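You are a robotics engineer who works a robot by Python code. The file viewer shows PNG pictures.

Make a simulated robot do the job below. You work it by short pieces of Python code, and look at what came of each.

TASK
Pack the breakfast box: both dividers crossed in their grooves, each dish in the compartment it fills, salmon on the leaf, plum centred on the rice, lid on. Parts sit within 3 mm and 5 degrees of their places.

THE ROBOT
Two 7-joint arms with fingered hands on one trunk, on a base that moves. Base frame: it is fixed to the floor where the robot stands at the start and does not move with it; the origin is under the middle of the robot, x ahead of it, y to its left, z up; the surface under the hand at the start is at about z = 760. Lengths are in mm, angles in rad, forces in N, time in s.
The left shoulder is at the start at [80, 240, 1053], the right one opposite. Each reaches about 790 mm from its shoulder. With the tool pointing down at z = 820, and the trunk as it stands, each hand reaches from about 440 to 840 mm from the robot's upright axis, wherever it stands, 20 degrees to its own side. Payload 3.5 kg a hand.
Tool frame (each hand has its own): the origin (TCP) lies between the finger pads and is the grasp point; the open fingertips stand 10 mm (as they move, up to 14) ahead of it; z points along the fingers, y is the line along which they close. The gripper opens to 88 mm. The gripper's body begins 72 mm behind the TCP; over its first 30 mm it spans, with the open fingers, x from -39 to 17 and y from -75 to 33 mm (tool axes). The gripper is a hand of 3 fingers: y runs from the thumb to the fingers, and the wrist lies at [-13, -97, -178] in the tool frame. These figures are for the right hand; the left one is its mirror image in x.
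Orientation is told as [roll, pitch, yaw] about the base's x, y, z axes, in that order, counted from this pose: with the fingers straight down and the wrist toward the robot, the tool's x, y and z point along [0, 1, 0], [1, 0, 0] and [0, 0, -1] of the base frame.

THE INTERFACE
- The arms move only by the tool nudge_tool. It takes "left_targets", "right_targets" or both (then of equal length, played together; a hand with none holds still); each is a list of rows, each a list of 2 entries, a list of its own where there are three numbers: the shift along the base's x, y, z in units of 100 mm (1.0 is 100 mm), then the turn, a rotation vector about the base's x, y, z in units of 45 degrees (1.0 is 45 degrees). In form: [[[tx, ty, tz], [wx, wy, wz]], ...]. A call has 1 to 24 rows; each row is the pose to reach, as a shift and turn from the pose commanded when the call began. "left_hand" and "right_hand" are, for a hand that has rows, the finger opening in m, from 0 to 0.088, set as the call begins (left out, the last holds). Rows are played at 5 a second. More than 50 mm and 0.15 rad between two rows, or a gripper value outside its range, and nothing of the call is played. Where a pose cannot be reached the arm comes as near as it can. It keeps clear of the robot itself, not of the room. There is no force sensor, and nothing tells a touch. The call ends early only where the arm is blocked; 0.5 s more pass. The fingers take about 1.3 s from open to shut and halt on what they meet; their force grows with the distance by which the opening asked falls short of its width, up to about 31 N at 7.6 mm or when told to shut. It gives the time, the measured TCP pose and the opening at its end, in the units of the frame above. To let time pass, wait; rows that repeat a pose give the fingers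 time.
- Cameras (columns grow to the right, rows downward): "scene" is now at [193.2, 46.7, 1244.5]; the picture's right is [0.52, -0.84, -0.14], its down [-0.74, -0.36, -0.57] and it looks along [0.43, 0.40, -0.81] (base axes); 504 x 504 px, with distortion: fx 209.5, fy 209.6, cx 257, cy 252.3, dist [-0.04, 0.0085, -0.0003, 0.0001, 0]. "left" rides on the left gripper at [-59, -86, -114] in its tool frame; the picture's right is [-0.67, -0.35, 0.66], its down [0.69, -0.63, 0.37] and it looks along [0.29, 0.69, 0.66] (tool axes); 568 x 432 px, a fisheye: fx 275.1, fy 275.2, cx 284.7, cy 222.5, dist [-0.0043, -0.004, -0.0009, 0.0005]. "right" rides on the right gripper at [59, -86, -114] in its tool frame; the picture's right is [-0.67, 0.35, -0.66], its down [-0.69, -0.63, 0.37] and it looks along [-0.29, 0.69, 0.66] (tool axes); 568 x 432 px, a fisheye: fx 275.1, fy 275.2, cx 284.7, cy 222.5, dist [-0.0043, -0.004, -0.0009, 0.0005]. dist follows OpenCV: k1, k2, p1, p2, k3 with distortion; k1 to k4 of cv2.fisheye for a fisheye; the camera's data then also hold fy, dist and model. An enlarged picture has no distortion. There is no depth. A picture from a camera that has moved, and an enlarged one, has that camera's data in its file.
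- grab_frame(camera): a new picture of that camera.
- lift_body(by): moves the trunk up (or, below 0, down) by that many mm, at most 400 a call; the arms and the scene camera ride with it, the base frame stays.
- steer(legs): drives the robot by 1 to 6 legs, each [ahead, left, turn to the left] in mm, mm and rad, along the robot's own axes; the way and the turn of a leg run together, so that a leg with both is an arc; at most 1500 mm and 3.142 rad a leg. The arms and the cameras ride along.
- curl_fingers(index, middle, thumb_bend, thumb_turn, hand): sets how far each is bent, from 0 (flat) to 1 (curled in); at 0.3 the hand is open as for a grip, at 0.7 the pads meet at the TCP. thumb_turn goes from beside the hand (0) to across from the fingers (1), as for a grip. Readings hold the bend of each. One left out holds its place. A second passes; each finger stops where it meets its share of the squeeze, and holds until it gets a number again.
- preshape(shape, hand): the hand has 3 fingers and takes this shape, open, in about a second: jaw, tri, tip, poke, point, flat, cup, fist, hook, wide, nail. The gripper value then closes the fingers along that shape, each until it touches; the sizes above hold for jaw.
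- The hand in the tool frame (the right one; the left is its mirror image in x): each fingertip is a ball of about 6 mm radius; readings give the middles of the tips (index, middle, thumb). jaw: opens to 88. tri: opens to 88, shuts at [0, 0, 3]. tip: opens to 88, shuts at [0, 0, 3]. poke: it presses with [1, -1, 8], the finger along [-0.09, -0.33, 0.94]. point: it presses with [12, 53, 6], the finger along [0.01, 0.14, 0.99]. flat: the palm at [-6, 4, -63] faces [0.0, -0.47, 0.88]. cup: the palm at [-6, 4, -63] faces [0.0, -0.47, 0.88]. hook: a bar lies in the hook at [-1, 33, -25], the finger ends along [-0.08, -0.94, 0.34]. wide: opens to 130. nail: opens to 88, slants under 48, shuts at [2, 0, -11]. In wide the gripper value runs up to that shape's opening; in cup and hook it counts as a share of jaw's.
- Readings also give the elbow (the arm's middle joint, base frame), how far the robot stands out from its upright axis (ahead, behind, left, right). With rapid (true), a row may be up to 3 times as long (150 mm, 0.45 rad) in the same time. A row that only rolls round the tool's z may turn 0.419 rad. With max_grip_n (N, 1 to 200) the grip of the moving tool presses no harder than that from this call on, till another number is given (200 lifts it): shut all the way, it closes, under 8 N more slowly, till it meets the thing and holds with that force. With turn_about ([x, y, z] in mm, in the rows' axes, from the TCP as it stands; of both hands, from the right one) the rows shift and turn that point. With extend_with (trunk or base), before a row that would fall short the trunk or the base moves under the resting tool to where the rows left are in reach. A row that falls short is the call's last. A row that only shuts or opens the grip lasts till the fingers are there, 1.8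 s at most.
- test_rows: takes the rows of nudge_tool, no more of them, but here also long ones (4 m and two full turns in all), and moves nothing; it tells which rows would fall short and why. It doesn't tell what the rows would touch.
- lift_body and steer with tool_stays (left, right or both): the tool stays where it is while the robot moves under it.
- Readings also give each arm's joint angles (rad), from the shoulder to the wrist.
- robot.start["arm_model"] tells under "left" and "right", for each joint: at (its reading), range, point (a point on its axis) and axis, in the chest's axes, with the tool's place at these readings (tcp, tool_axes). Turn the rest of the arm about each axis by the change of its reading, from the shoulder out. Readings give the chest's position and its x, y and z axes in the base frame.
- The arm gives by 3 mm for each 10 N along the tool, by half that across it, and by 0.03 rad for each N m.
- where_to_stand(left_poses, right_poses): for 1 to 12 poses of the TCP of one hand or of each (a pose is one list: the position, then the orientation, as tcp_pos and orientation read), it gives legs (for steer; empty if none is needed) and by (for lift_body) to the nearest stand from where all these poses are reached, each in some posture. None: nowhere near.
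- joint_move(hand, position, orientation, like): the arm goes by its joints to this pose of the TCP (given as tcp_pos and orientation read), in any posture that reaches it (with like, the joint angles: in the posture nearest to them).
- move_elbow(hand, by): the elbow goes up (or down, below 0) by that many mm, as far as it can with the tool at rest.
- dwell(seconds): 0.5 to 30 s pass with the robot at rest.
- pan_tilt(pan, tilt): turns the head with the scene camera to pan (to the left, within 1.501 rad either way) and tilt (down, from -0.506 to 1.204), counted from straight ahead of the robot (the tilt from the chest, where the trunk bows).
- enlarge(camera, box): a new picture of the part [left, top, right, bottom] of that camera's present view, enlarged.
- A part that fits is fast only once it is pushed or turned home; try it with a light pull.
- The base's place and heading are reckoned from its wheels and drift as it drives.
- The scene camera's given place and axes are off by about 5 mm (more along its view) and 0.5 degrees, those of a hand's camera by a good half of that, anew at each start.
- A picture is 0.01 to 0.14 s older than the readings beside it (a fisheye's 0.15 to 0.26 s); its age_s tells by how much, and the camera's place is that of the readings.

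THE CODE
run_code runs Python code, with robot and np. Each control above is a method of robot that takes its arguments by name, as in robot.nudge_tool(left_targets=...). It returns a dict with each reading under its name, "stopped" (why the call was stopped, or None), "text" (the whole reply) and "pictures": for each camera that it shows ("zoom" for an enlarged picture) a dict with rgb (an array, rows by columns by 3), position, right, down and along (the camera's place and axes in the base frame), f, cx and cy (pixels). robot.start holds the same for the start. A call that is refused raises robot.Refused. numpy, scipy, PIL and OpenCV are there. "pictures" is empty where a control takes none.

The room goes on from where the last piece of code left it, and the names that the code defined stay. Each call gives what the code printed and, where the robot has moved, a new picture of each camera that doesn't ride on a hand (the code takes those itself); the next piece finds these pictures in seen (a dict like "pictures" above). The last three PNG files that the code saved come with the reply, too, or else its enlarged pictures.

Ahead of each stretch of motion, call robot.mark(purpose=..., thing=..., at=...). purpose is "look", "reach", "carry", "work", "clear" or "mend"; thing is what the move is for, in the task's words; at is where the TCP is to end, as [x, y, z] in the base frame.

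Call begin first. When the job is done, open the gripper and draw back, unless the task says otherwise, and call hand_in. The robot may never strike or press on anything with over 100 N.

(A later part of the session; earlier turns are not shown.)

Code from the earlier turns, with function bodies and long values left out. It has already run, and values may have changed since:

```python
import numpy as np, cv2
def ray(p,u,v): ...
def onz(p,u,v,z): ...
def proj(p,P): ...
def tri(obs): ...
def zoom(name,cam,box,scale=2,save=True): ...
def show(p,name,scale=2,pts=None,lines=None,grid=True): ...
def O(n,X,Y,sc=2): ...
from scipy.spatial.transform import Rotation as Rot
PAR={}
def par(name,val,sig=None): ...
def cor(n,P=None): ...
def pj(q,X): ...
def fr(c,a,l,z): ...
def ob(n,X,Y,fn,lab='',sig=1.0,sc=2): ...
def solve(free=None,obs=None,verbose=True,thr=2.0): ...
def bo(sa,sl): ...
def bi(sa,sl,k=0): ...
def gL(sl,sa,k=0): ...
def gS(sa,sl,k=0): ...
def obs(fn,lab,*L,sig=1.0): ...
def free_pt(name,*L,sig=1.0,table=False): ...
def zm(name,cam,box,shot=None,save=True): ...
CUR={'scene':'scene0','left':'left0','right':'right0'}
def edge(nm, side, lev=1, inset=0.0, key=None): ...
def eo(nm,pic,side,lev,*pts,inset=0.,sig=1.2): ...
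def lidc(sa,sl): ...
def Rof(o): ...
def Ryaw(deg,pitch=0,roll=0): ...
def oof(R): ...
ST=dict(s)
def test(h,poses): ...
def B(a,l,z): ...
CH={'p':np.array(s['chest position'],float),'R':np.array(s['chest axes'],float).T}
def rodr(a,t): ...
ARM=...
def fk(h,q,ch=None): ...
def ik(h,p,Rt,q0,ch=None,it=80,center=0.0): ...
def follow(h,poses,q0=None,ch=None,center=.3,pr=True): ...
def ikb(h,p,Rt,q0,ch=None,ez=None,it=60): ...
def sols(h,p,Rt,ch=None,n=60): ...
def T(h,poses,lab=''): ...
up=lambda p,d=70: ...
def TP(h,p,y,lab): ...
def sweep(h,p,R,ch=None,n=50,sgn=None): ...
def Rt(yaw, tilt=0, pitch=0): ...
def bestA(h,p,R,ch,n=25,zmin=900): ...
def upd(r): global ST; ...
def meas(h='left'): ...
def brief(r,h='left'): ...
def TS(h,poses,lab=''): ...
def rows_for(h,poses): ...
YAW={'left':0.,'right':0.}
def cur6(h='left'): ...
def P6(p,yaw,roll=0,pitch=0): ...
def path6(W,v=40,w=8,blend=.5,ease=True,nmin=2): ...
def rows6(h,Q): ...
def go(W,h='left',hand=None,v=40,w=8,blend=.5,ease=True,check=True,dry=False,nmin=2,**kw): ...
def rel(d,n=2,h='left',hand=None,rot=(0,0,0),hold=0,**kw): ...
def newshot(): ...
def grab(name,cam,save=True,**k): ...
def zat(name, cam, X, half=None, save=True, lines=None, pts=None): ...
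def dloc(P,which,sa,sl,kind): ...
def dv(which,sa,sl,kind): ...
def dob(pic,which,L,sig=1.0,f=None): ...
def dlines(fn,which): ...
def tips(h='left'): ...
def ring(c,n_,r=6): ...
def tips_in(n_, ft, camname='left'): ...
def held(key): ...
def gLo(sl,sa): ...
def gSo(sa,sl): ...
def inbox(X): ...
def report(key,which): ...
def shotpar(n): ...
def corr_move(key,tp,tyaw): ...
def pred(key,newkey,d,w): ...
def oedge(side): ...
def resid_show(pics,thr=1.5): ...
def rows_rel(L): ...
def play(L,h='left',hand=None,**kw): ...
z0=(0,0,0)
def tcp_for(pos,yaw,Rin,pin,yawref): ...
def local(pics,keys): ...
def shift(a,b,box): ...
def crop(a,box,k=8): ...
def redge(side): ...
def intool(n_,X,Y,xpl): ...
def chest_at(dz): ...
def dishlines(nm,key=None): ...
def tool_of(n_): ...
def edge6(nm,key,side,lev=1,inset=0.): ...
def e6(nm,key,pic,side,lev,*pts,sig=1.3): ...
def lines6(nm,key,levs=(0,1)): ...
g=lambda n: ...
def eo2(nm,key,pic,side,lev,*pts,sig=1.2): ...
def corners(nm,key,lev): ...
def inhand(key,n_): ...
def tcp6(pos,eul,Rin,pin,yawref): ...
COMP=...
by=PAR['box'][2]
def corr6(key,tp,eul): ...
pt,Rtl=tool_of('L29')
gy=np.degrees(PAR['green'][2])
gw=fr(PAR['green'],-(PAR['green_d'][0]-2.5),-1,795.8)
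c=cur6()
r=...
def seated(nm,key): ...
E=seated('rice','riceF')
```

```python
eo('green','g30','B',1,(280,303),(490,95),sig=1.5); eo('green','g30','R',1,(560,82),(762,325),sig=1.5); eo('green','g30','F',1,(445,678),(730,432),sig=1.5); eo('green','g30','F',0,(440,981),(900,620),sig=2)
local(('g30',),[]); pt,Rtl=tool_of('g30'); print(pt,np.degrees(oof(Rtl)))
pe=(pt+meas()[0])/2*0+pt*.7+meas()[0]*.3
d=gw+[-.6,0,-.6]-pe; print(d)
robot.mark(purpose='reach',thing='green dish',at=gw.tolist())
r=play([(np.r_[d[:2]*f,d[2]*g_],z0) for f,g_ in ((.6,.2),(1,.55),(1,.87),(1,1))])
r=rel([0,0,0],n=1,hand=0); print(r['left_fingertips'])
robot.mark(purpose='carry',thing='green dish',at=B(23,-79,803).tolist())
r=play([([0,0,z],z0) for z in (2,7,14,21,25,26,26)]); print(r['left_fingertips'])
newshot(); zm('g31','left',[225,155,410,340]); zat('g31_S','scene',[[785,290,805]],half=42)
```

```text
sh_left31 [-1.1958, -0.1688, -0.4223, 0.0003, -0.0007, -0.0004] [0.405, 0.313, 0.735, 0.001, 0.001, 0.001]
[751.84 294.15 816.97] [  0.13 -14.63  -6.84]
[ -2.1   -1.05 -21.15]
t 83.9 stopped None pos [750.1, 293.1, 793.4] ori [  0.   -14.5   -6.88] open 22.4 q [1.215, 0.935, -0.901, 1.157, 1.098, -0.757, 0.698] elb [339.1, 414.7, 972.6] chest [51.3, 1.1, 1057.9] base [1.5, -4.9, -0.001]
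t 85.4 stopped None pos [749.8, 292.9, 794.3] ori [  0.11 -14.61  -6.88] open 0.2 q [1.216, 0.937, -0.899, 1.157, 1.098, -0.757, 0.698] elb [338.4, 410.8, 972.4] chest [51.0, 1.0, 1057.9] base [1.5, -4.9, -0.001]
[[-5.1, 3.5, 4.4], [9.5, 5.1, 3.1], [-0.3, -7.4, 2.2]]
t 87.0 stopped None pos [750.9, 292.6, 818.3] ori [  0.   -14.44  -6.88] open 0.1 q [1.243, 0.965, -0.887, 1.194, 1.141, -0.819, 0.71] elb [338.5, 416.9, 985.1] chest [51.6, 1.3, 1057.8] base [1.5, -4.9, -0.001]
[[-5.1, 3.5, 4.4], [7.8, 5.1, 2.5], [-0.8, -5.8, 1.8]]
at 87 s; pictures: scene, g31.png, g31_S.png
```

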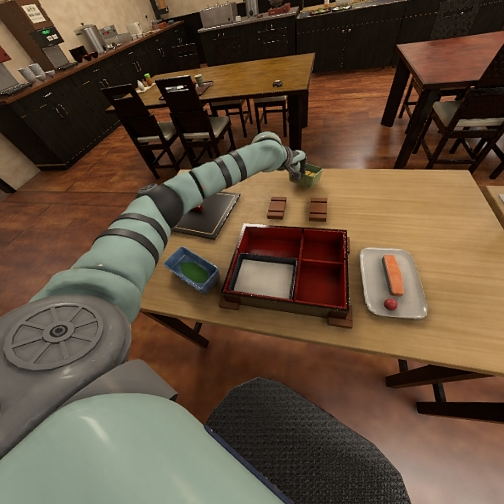

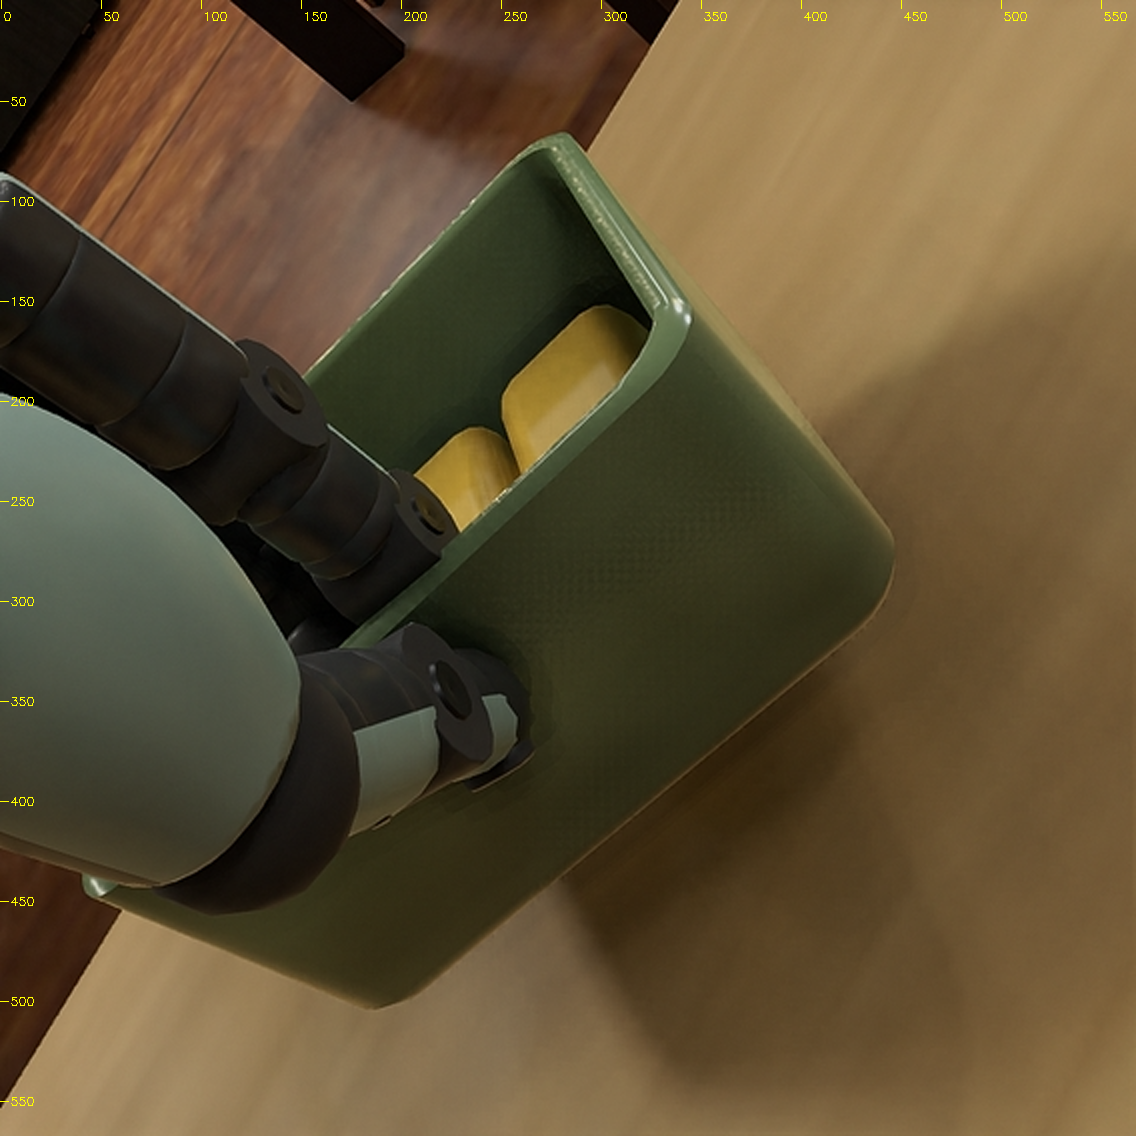

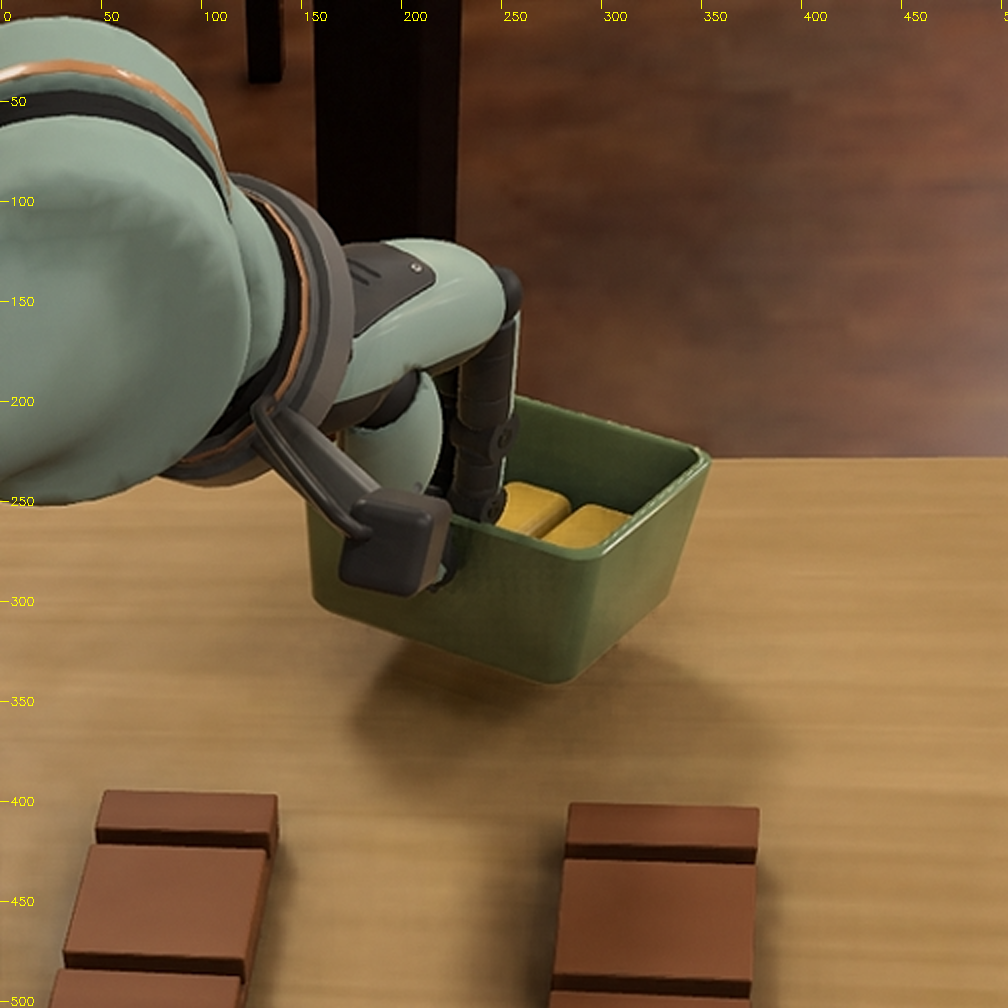

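```python
par('g31',[785,290,782,-.125,0,0])
e6('green','g31','g31','B',1,(305,377),(515,160)); e6('green','g31','g31','R',1,(578,145),(686,297)); e6('green','g31','g31','F',1,(400,628),(640,405)); e6('green','g31','g31','F',0,(420,988),(860,626)); e6('green','g31','g31','R',0,(790,415),(885,525),sig=4); e6('green','g31','g31','L',1,(83,880),sig=4)
e6('green','g31','g31_S','B',1,(520,395),(695,446)); e6('green','g31','g31_S','R',1,(708,468),(610,550)); e6('green','g31','g31_S','F',1,(460,527),(580,559)); e6('green','g31','g31_S','F',0,(330,612),(540,683)); e6('green','g31','g31_S','R',0,(580,677),(665,592))
local(('g31','g31_S'),['g31']); print(np.degrees(PAR['g31'][3:]))
pt,Rtl=tool_of('g31'); h=PAR['g31']; Rd=Rot.from_euler('ZYX',h[3:]).as_matrix()
print('tips in dish',(np.array(ST['left_fingertips'])@Rtl.T+pt-h[:3])@Rd)
RinG,pinG=inhand('g31','g31')
tG=tcp6(B(*COMP['BR'],821),[by,0,0],RinG,pinG,19); print(tG)
c=cur6(); hi=tG.copy(); hi[2]+=14
WG=[P6([c[0]-50,c[1]-22,872],c[5]+3,c[3],c[4]),hi,tG]
Q=path6([c]+WG,v=28,w=6,blend=[(.5,.2),(.1,.5)]); e=tG.copy(); e[2]-=55
print(len(Q),robot.test_rows(left_targets=rows6('left',list(Q)+[e]))['text'])
```

```text
g31 [781.088, 290.9334, 777.7997, -0.1188, 0.1389, 0.0093] [1.155, 0.894, 1.02, 0.007, 0.004, 0.007]
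sh_scene32 [0.0915, -0.326, -0.1775, 0.0009, 0.0003, -0.0] [0.562, 0.586, 0.601, 0.001, 0.001, 0.001]
sh_left32 [0.7525, 0.8105, -0.0748, -0.0005, 0.0003, -0.0001] [0.796, 0.815, 0.986, 0.002, 0.001, 0.001]
[-6.81  7.96  0.53]
tips in dish [[-32.65  -6.32  34.52]
 [-31.9    6.6   36.79]
 [-42.24  -2.03  33.34]]
[486.11 113.85 858.22  -0.48 -22.42  19.57]
15 every row is in reach
left fingertips at the last pose, as now bent (base frame): [[492.0, 111.0, 802.0], [488.0, 124.0, 803.0], [481.0, 112.0, 801.0]]
at 87 s; pictures: scene
```

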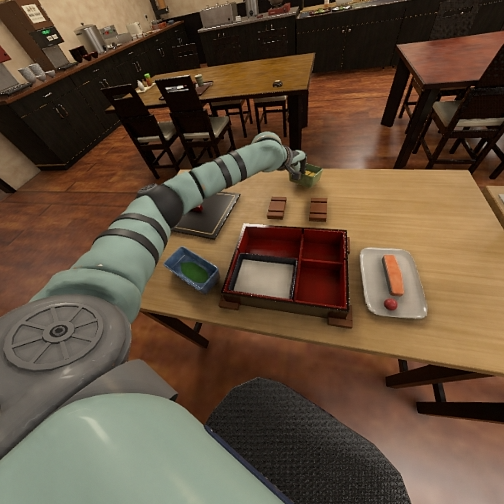

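```python
robot.mark(purpose='carry',thing='green dish',at=(tG[:3]-[0,0,54]).tolist())
r=go(WG,v=26,w=6,blend=[(.5,.2),(.1,.5)]); print(r['left_fingertips'])
newshot(); zm('g32','left',[225,155,410,340]); grab('L32','left'); zat('g32_S','scene',[B(110,-137,815),B(0,-20,815),B(110,-20,865),B(0,-137,815)])
```

```text
16 rows; err [134.69  99.55  19.98   0.65   4.09 -15.04]
t 92.1 stopped stopped in row 10 (left hand): the arm was blocked; the commanded pose is now the measured one pos [620.8, 213.4, 878.2] ori [  0.17 -18.33   4.53] open 0.1 q [0.841, 0.658, -0.293, 1.977, 0.805, -1.803, 1.286] elb [288.6, 381.5, 868.8] chest [48.8, 0.4, 1059.8] base [1.6, -4.9, -0.001]
[[-5.1, 3.5, 4.4], [9.1, 4.1, 2.8], [-0.8, -5.8, 1.8]]
at 92 s; pictures: scene, g32.png, L32.png, g32_S.png
```

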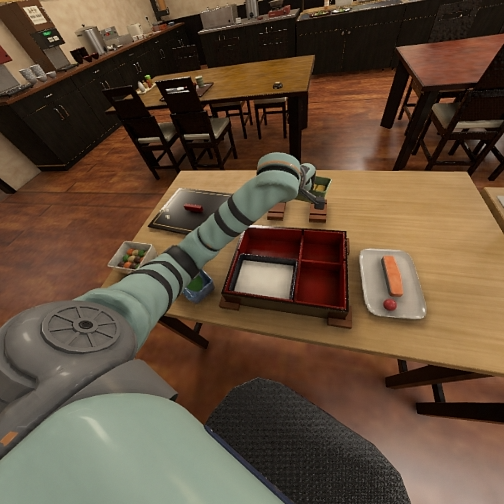

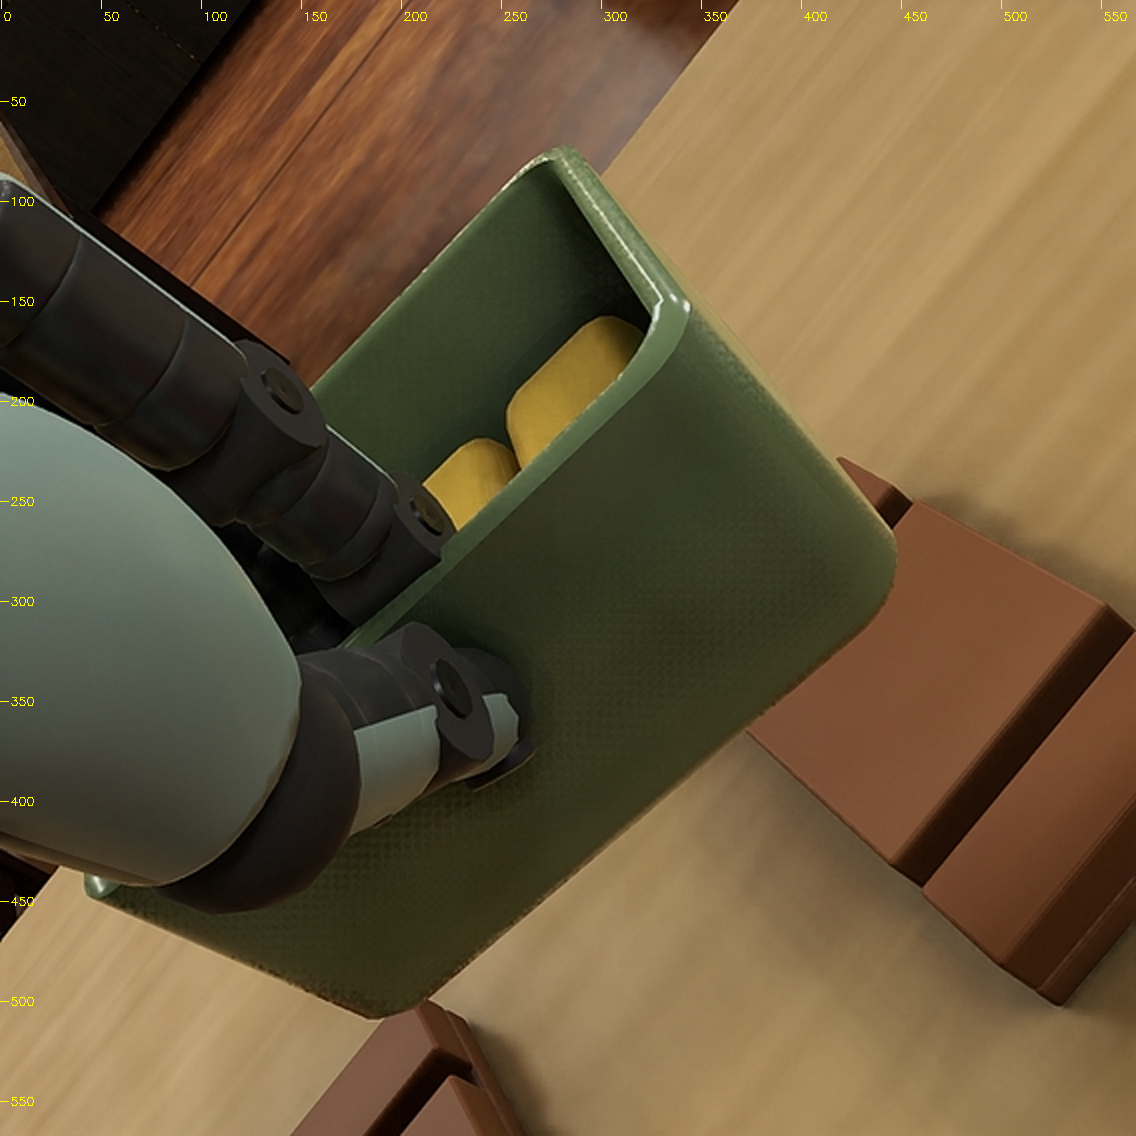

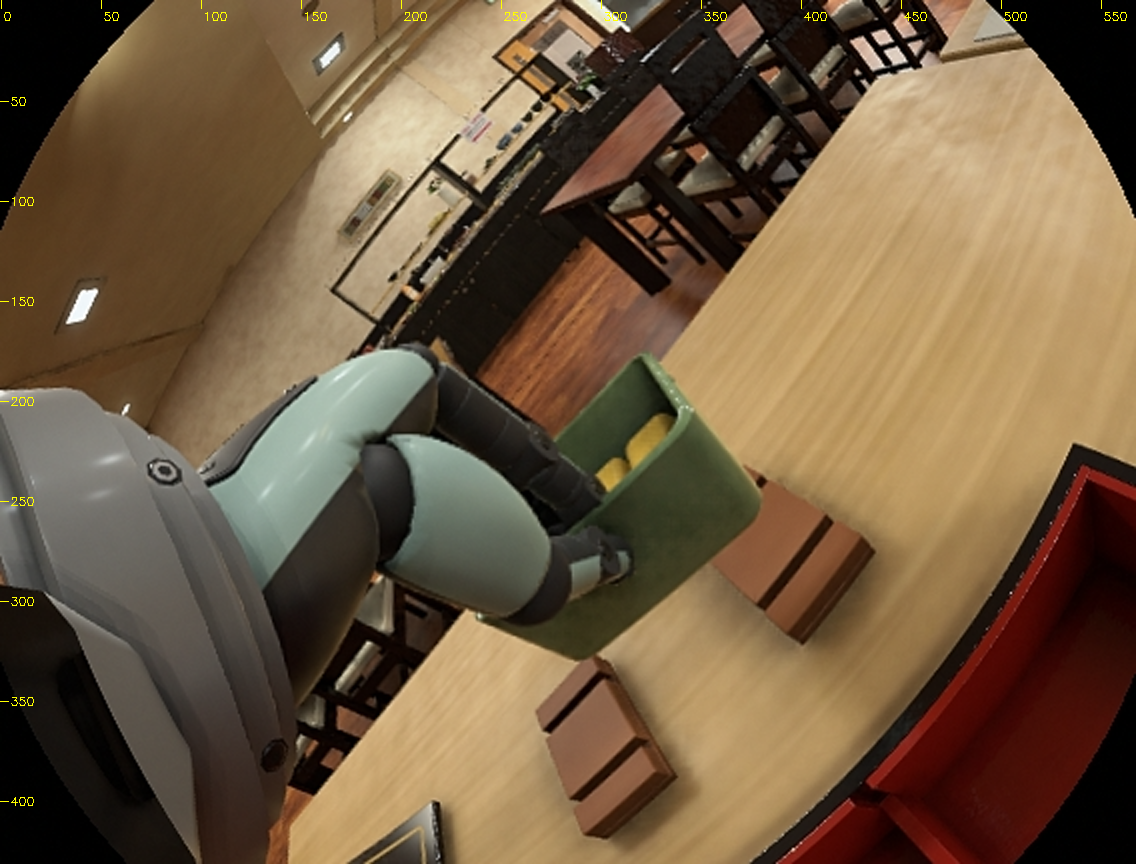

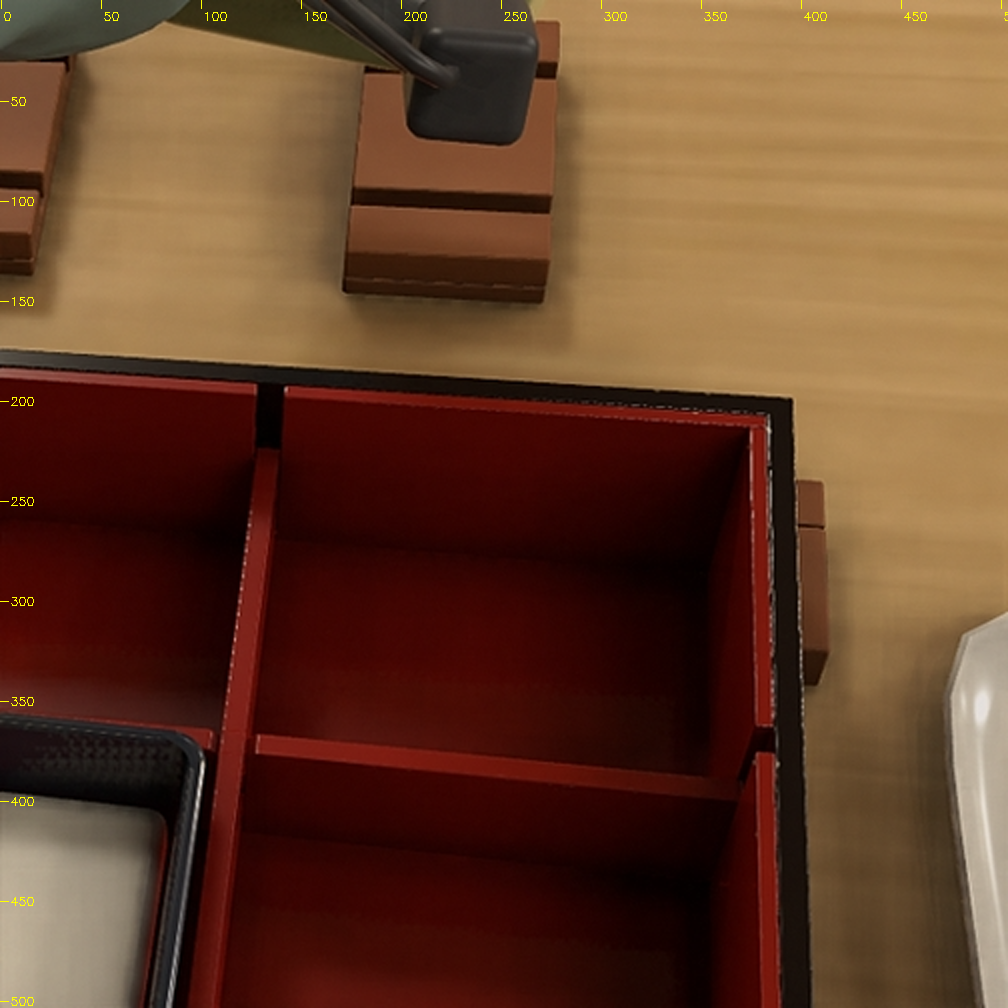

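```python
print(r['text'])
YAW['left']=cur6()[5]
zm('b33_S','scene',[150,235,240,325])
grab('R33','right')
```

```text
time: 92.1
left_tcp_pos: [620.8, 213.4, 878.2]
left_orientation: [0.003, -0.32, 0.079]
left_opening: 0.1
left_shape: jaw
left_bend: [0.7, 0.7, 0.68, 1.0]
left_fingertips: [[-5.1, 3.5, 4.4], [9.1, 4.1, 2.8], [-0.8, -5.8, 1.8]]
left_joint angles: [0.841, 0.658, -0.293, 1.977, 0.805, -1.803, 1.286]
left_elbow: [288.6, 381.5, 868.8]
right_tcp_pos: [438.2, -341.5, 1037.9]
right_orientation: [0.002, 0.0, -0.001]
right_opening: 87.5
right_shape: jaw
right_bend: [0.3, 0.3, 0.3, 0.97]
right_fingertips: [[4.8, 50.0, 2.5], [-8.8, 49.9, 3.3], [0.0, -50.5, 1.2]]
right_joint angles: [0.918, 2.234, -0.391, 2.236, -1.614, 1.114, -2.733]
right_elbow: [82.3, -485.1, 1227.2]
left joints allow a turn about the tool's z of: [5.061, -2.094]
trunk travel left (down, up): [-144.0, 310.0]
robot x, y, heading: [1.6, -4.9, -0.001]
stands out: [651.0, 235.0, 455.0, 566.0]
chest position: [48.8, 0.4, 1059.8]
chest axes: [[0.9673, 0.0001, -0.2536], [0.0, 1.0, 0.0006], [0.2536, -0.0006, 0.9673]]
head pan, tilt: [0.569, 0.737]
stopped in row 10 (left hand): the arm was blocked; the commanded pose is now the measured one
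at 92 s; pictures: b33_S.png, R33.png
```

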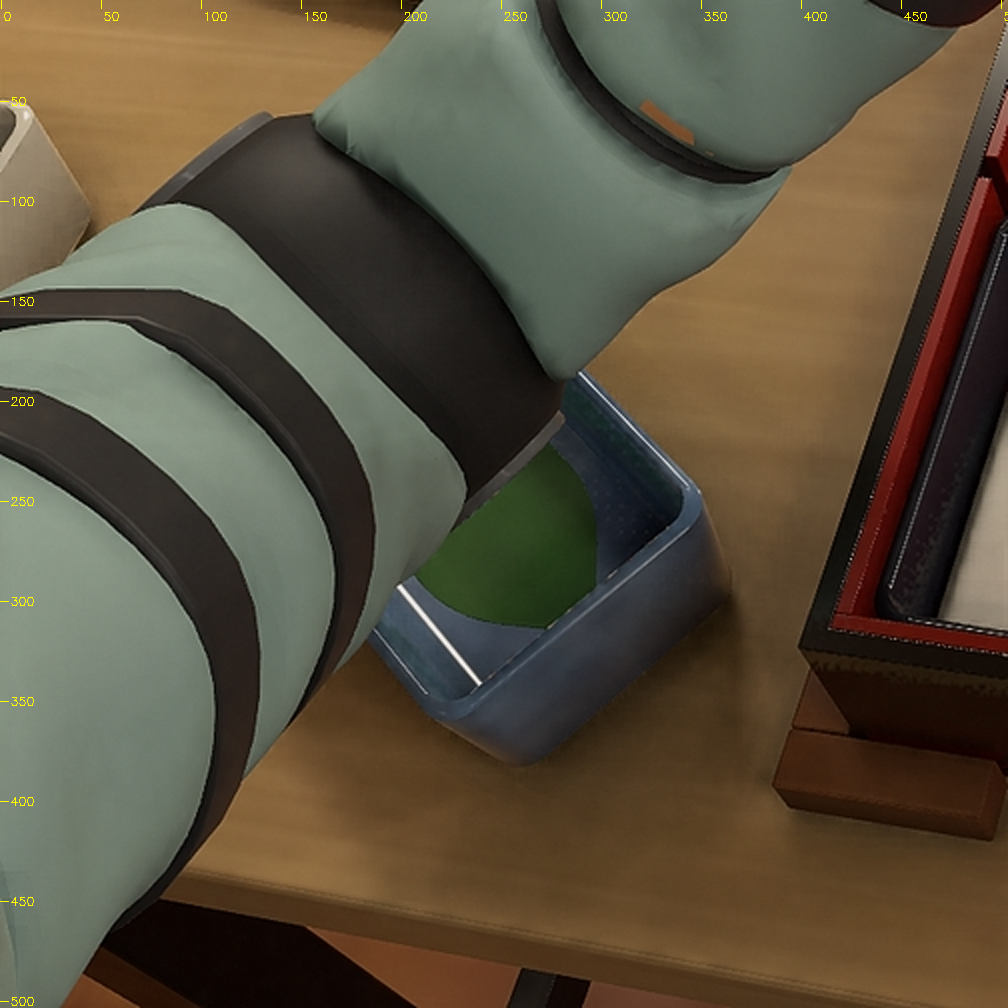

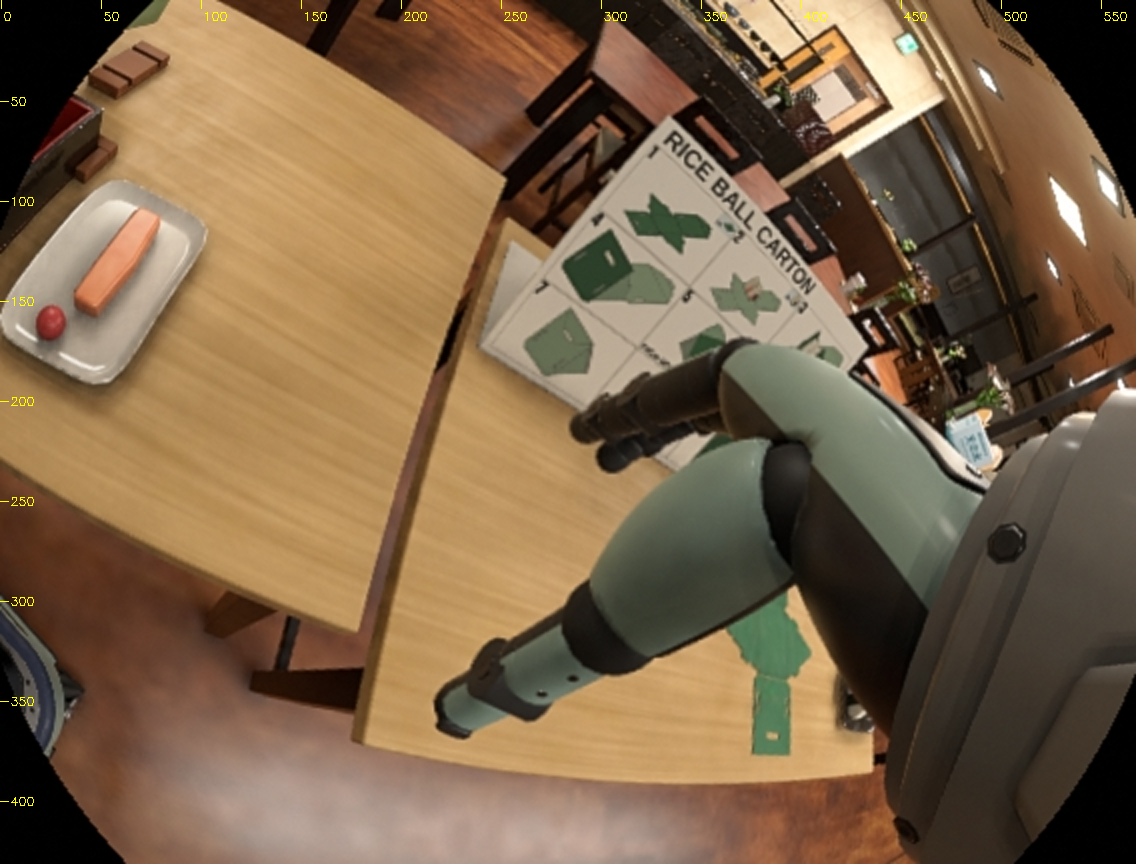

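```python
def R6(q): return Rof(np.radians(q[3:]))
def elbows(q6,ch,seed,zs=range(850,1300,50)):
    lo,hi=ARM['left']['rng'].T; qq=np.array(seed,float)
    for ez in zs:
        q,e,pts=ikb('left',np.array(q6[:3],float),R6(q6),qq,ch,ez=ez,it=120)
        if e<3e-3: qq=q; print('   ',q,pts[3].round(),'marg %.2f'%np.minimum(q-lo,hi-q).min())
eG=tG.copy(); eG[2]-=55
for dz in (0,100,150):
    print('dz',dz,'now'); elbows(cur6(),chest_at(dz),ST['left_joint angles'])
    print('dz',dz,'pre'); elbows(tG,chest_at(dz),ST['left_joint angles'])
    print('dz',dz,'place'); elbows(eG,chest_at(dz),ST['left_joint angles'])
```

```text
dz 0 now
    [ 0.83  0.56 -0.22  1.96  0.77 -1.83  1.19] [289. 360. 850.] marg 0.55
    [ 0.91  0.8  -0.43  1.97  0.86 -1.73  1.41] [298. 410. 900.] marg 0.54
    [ 1.02  0.98 -0.64  1.98  0.91 -1.63  1.57] [305. 437. 950.] marg 0.54
    [ 1.19  1.12 -0.89  1.98  0.94 -1.52  1.7 ] [ 311.  451. 1000.] marg 0.53
    [ 1.4   1.21 -1.18  1.99  0.94 -1.4   1.83] [ 317.  453. 1050.] marg 0.52
    [ 1.67  1.25 -1.53  2.    0.91 -1.28  1.97] [ 323.  445. 1100.] marg 0.52
    [ 1.96  1.22 -1.91  1.99  0.87 -1.15  2.12] [ 329.  424. 1150.] marg 0.52
    [ 2.23  1.1  -2.28  1.98  0.8  -1.    2.32] [ 335.  387. 1200.] marg 0.29
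dz 0 pre
dz 0 place
    [ 0.89  0.58 -0.97  2.24  0.86 -2.62  2.49] [297. 348. 850.] marg 0.24
    [ 1.08  0.69 -1.16  2.24  1.12 -2.7   2.8 ] [333. 360. 900.] marg 0.17
    [ 1.28  0.75 -1.36  2.25  1.26 -2.66  3.  ] [360. 360. 950.] marg 0.00
dz 100 now
    [ 0.65  0.53 -0.41  1.65  0.47 -1.33  1.12] [234. 360. 950.] marg 0.86
    [ 0.78  0.74 -0.7   1.66  0.55 -1.29  1.39] [ 254.  400. 1000.] marg 0.85
    [ 0.95  0.88 -0.98  1.67  0.6  -1.23  1.61] [ 274.  419. 1050.] marg 0.85
    [ 1.15  0.97 -1.29  1.67  0.62 -1.16  1.82] [ 293.  422. 1100.] marg 0.84
    [ 1.38  0.99 -1.63  1.67  0.62 -1.08  2.03] [ 312.  411. 1150.] marg 0.84
    [ 1.64  0.94 -1.99  1.67  0.6  -0.99  2.29] [ 330.  383. 1200.] marg 0.57
    [ 1.89  0.77 -2.4   1.66  0.53 -0.88  2.65] [ 348.  326. 1250.] marg 0.16
dz 100 pre
    [ 0.5   0.34 -0.76  1.99  0.19 -2.    1.82] [188. 307. 900.] marg 0.53
    [ 0.72  0.53 -1.01  2.    0.5  -2.17  2.21] [243. 345. 950.] marg 0.52
    [ 0.92  0.63 -1.23  2.    0.72 -2.23  2.5 ] [ 284.  357. 1000.] marg 0.51
    [ 1.13  0.68 -1.45  2.01  0.88 -2.23  2.72] [ 316.  354. 1050.] marg 0.28
    [ 1.34  0.68 -1.68  2.01  1.   -2.18  2.9 ] [ 341.  338. 1100.] marg 0.10
dz 100 place
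    [ 0.49  0.38 -0.86  1.86  0.1  -1.85  1.91] [182. 317. 900.] marg 0.66
    [ 0.73  0.54 -1.14  1.86  0.39 -2.02  2.29] [242. 346. 950.] marg 0.65
    [ 0.95  0.61 -1.4   1.87  0.62 -2.09  2.58] [ 288.  350. 1000.] marg 0.43
    [ 1.18  0.62 -1.65  1.87  0.8  -2.09  2.81] [ 324.  336. 1050.] marg 0.19
dz 150 now
    [ 0.6   0.46 -0.47  1.43  0.33 -1.1   1.07] [ 216.  343. 1000.] marg 0.87
    [ 0.75  0.67 -0.83  1.44  0.42 -1.07  1.4 ] [ 242.  382. 1050.] marg 1.07
    [ 0.94  0.79 -1.16  1.44  0.46 -1.03  1.68] [ 267.  397. 1100.] marg 1.07
    [ 1.15  0.84 -1.51  1.45  0.49 -0.98  1.94] [ 291.  393. 1150.] marg 1.05
    [ 1.39  0.81 -1.9   1.45  0.49 -0.91  2.24] [ 315.  369. 1200.] marg 0.67
    [ 1.65  0.65 -2.35  1.44  0.46 -0.82  2.65] [ 338.  314. 1250.] marg 0.21
dz 150 pre
    [ 0.41  0.3  -0.78  1.78  0.02 -1.74  1.78] [158. 299. 950.] marg 0.70
    [ 0.65  0.49 -1.08  1.79  0.33 -1.92  2.18] [ 219.  338. 1000.] marg 0.72
    [ 0.87  0.58 -1.35  1.8   0.56 -1.99  2.46] [ 264.  346. 1050.] marg 0.54
    [ 1.09  0.6  -1.6   1.8   0.74 -2.    2.7 ] [ 300.  336. 1100.] marg 0.30
    [ 1.31  0.56 -1.86  1.8   0.88 -1.94  2.91] [ 327.  310. 1150.] marg 0.09
dz 150 place
    [ 0.41  0.31 -0.87  1.62 -0.07 -1.6   1.89] [157. 301. 950.] marg 0.71
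    [ 0.67  0.47 -1.22  1.63  0.25 -1.79  2.28] [ 223.  330. 1000.] marg 0.72
    [ 0.91  0.52 -1.53  1.63  0.5  -1.86  2.58] [ 272.  328. 1050.] marg 0.42
    [ 1.15  0.5  -1.82  1.63  0.71 -1.85  2.83] [ 310.  305. 1100.] marg 0.17
at 92 s; pictures: none, as the robot has not moved
```

```python
robot.mark(purpose='mend',thing='green dish',at=cur6()[:3].tolist())
r=robot.move_elbow(hand='left',by=70); upd(r); brief(r)
r=robot.lift_body(by=140,tool_stays='left'); upd(r); brief(r); print(r['left_fingertips'])
newshot(); zm('g34','left',[225,155,410,340],save=False)
print(shift(g('g32'),g('g34'),(250,60,350,170)))
zat('b34_S','scene',[[300,410,780],[260,610,780]],half=50)
for q,lab in ((tG,'pre'),(eG,'place')):
    print(lab); elbows(q,CH,ST['left_joint angles'])
```

```text
t 93.1 stopped None pos [621.3, 212.4, 876.9] ori [  0.23 -18.28   4.76] open 0.1 q [0.981, 0.937, -0.583, 1.983, 0.897, -1.667, 1.534] elb [302.3, 431.8, 937.6] chest [48.9, 0.6, 1060.2] base [1.5, -4.9, -0.001]
t 95.9 stopped None pos [620.1, 213.2, 874.1] ori [  0.23 -18.28   4.64] open 0.1 q [0.78, 0.726, -0.848, 1.522, 0.45, -1.133, 1.459] elb [247.2, 394.7, 1047.6] chest [-3.2, 0.1, 1207.4] base [1.5, -4.9, -0.001]
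[[-5.9, 3.2, 3.9], [9.1, 4.1, 2.8], [-0.8, -5.8, 1.8]]
(3, 0, 0.953)
pre
    [ 0.49  0.38 -0.86  1.85  0.15 -1.87  1.91] [183. 317. 950.] marg 0.67
    [ 0.72  0.53 -1.13  1.86  0.43 -2.01  2.27] [ 239.  345. 1000.] marg 0.66
    [ 0.94  0.61 -1.38  1.86  0.64 -2.07  2.54] [ 281.  349. 1050.] marg 0.46
    [ 1.16  0.62 -1.63  1.86  0.81 -2.06  2.77] [ 314.  337. 1100.] marg 0.23
    [ 1.38  0.58 -1.87  1.86  0.94 -1.99  2.96] [ 340.  310. 1150.] marg 0.04
place
    [ 0.5   0.39 -0.96  1.69  0.06 -1.73  2.01] [183. 319. 950.] marg 0.79
    [ 0.75  0.52 -1.28  1.7   0.35 -1.88  2.37] [ 242.  338. 1000.] marg 0.63
    [ 0.99  0.55 -1.57  1.7   0.58 -1.93  2.65] [ 288.  332. 1050.] marg 0.35
    [ 1.22  0.52 -1.85  1.7   0.77 -1.91  2.89] [ 324.  306. 1100.] marg 0.11
at 96 s; pictures: scene, b34_S.png
```

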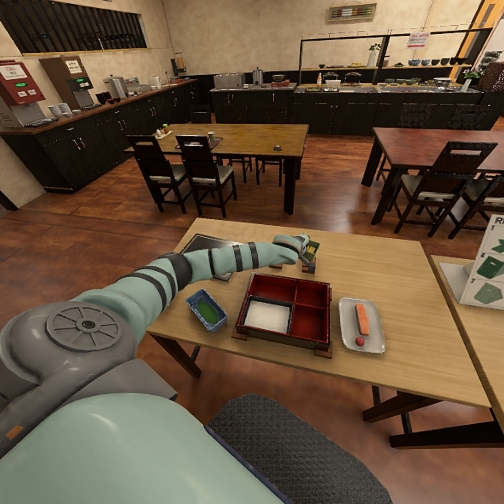

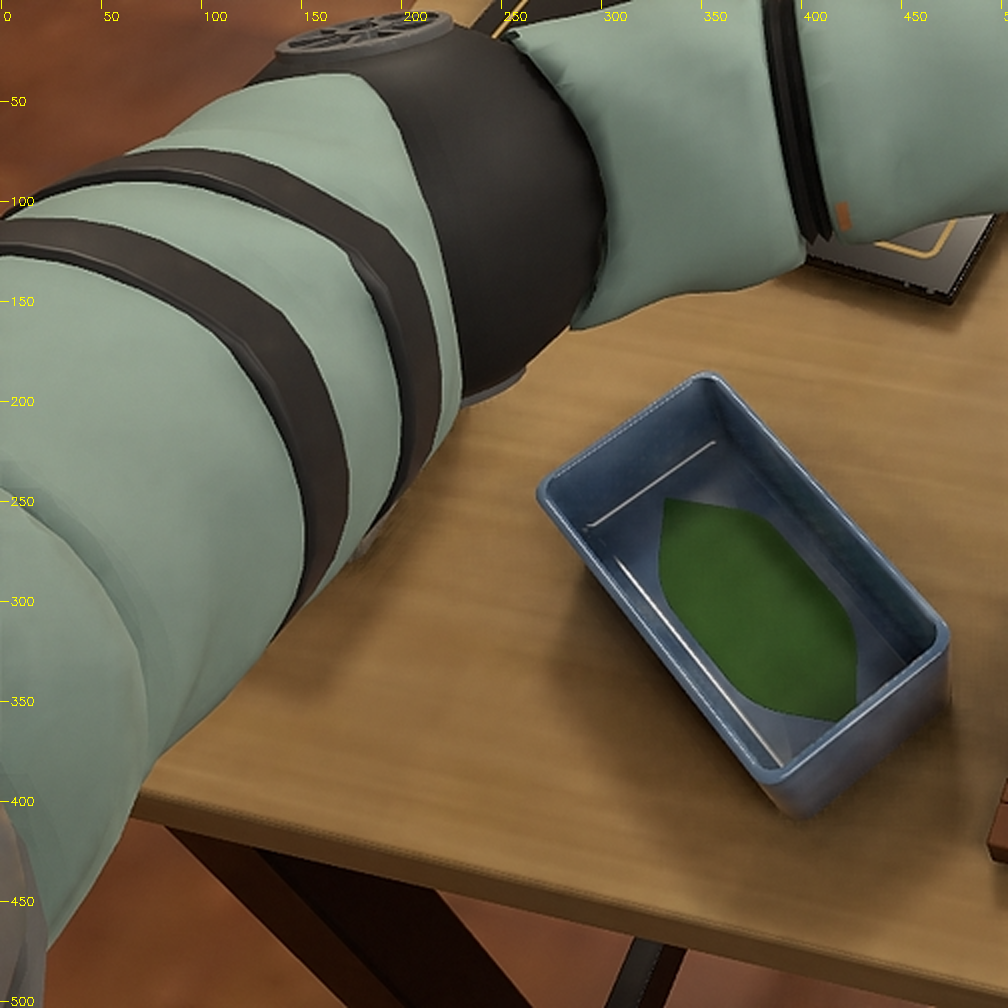

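```python
import inspect
print(CUR, cur6(), tG, eG, PAR['green_d'], PAR['white_d'],PAR['blue_d'],PAR['rice_d'])
print([k for k in ST.keys()])
S=grab('S35','scene')
```

```text
{'scene': 'scene34', 'left': 'left34', 'right': 'right34'} [620.1  213.2  874.1    0.23 -18.28   4.64] [486.11 113.85 858.22  -0.48 -22.42  19.57] [486.11 113.85 803.22  -0.48 -22.42  19.57] [37.64 47.53 42.15  5.4 ] [47.45 55.54 41.88  4.98] [     37.21      75.38      42.2  -363655.52] [75.48 55.18 42.4   6.06]
['stopped', 'text', 'time', 'left_tcp_pos', 'left_orientation', 'left_opening', 'left_shape', 'left_bend', 'left_fingertips', 'left_joint angles', 'left_elbow', 'right_tcp_pos', 'right_orientation', 'right_opening', 'right_shape', 'right_bend', 'right_fingertips', 'right_joint angles', 'right_elbow', 'trunk travel left (down, up)', 'robot x, y, heading', 'stands out', 'chest position', 'chest axes', 'head pan, tilt', 'pictures']
at 96 s; pictures: S35.png
```

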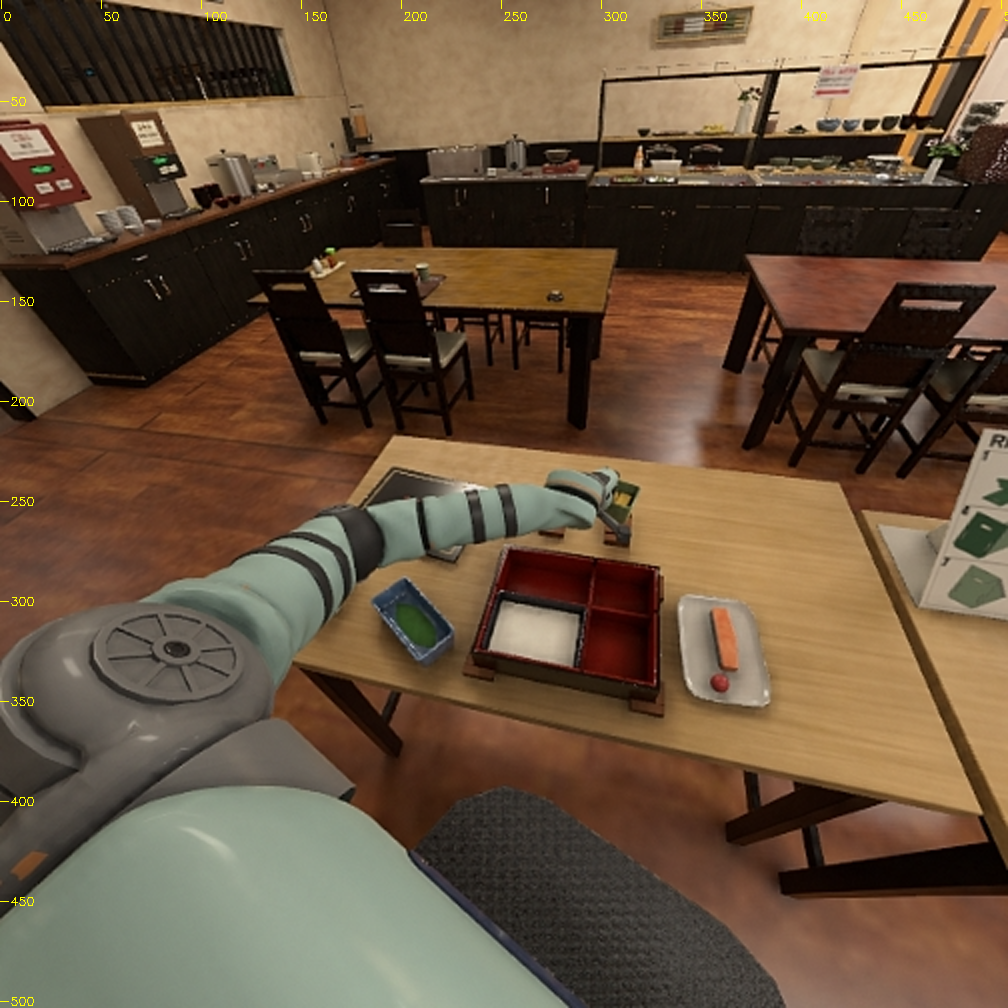

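```python
PAR['blue_d'][3]=5.5
robot.mark(purpose='carry',thing='green dish',at=[486,114,803])
w1=tG.copy(); w1[2]=876
r=go([w1,tG],v=32,w=5,blend=[(.3,.9)])
newshot()
```

```text
8 rows; err [ 0.59 -0.35  3.18 -0.04  0.19  0.03]
t 98.1 stopped None pos [486.7, 113.5, 861.4] ori [ -0.52 -22.23  19.6 ] open 0.1 q [0.492, 0.382, -0.853, 1.864, 0.152, -1.871, 1.902] elb [184.9, 321.0, 948.6] chest [-4.0, -0.5, 1208.6] base [1.5, -4.9, -0.001]
at 98 s; pictures: scene
```

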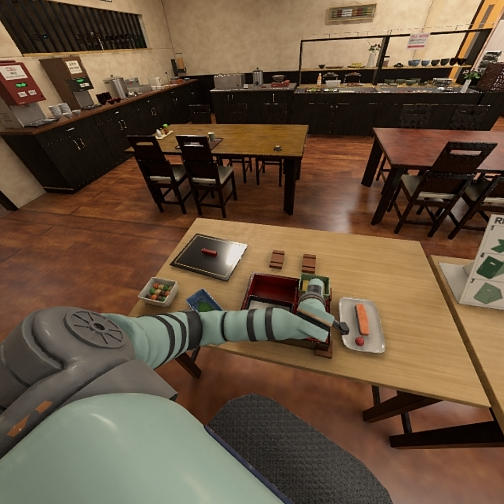

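```python
print(robot.start['robot x, y, heading'])
pt,Rt_=meas()
Rd=Rt_@RinG; PAR['g35']=np.r_[pt+Rt_@pinG,Rot.from_matrix(Rd).as_euler('ZYX')]
par('g35',PAR['g35']) if False else None
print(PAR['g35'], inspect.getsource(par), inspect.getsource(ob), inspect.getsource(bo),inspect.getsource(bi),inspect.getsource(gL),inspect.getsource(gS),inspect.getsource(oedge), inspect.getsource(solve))
def boxlines():
    L=[]
    for ha,hl in ((107,136.9),(98,128.1)):
        L.append([B(ha,hl,815.1),B(ha,-hl,815.1),B(-ha,-hl,815.1),B(-ha,hl,815.1),B(ha,hl,815.1)])
    for d in (-2.5,2.5):
        L.append([B(18.05+d,128,796.1),B(18.05+d,-128,796.1)]); L.append([B(98,-28.2+d,796.1),B(-98,-28.2+d,796.1)])
    return L
grab('L35','left',save=False); show(cor('L35'),'L35',2,lines=lines6('green','g35')+boxlines())
zat('g35_S','scene',corners('green','g35',1),lines=None)
```

```text
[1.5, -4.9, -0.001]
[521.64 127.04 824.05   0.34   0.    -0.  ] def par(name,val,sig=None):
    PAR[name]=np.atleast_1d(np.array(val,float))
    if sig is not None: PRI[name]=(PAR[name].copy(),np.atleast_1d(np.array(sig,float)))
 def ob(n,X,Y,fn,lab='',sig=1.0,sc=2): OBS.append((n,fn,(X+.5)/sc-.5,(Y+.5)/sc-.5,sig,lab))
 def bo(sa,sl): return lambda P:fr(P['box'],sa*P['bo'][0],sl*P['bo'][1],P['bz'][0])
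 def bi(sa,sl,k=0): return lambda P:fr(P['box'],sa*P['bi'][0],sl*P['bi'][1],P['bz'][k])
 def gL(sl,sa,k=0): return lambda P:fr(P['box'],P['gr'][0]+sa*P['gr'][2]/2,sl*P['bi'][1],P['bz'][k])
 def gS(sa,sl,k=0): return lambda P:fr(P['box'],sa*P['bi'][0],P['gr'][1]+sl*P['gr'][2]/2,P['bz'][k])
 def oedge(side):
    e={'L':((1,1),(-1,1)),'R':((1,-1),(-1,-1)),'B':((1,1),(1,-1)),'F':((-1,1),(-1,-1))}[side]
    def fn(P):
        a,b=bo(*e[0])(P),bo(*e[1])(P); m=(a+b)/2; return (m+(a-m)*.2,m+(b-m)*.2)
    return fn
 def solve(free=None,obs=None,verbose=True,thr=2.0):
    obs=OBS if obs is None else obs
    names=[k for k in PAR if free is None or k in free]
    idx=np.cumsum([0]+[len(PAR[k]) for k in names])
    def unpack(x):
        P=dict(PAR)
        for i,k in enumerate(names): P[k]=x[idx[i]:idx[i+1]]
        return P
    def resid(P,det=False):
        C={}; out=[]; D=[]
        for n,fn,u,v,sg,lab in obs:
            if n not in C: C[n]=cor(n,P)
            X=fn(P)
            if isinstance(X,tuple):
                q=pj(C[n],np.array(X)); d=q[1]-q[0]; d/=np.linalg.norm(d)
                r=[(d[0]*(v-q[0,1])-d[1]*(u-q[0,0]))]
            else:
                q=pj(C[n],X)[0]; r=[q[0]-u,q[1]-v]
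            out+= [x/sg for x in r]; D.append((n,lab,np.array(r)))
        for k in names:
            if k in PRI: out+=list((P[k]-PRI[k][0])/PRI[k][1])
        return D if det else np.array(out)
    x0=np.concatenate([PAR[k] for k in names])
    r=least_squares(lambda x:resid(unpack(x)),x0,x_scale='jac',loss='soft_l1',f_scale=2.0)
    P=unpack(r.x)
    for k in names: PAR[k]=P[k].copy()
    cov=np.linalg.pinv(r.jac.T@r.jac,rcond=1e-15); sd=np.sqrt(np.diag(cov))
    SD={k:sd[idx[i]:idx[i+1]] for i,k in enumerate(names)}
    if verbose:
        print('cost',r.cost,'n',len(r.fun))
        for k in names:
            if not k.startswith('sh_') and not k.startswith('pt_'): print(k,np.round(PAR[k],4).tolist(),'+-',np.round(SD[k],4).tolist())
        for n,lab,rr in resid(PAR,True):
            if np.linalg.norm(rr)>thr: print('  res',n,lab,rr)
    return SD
at 98 s; pictures: L35.png, g35_S.png
```

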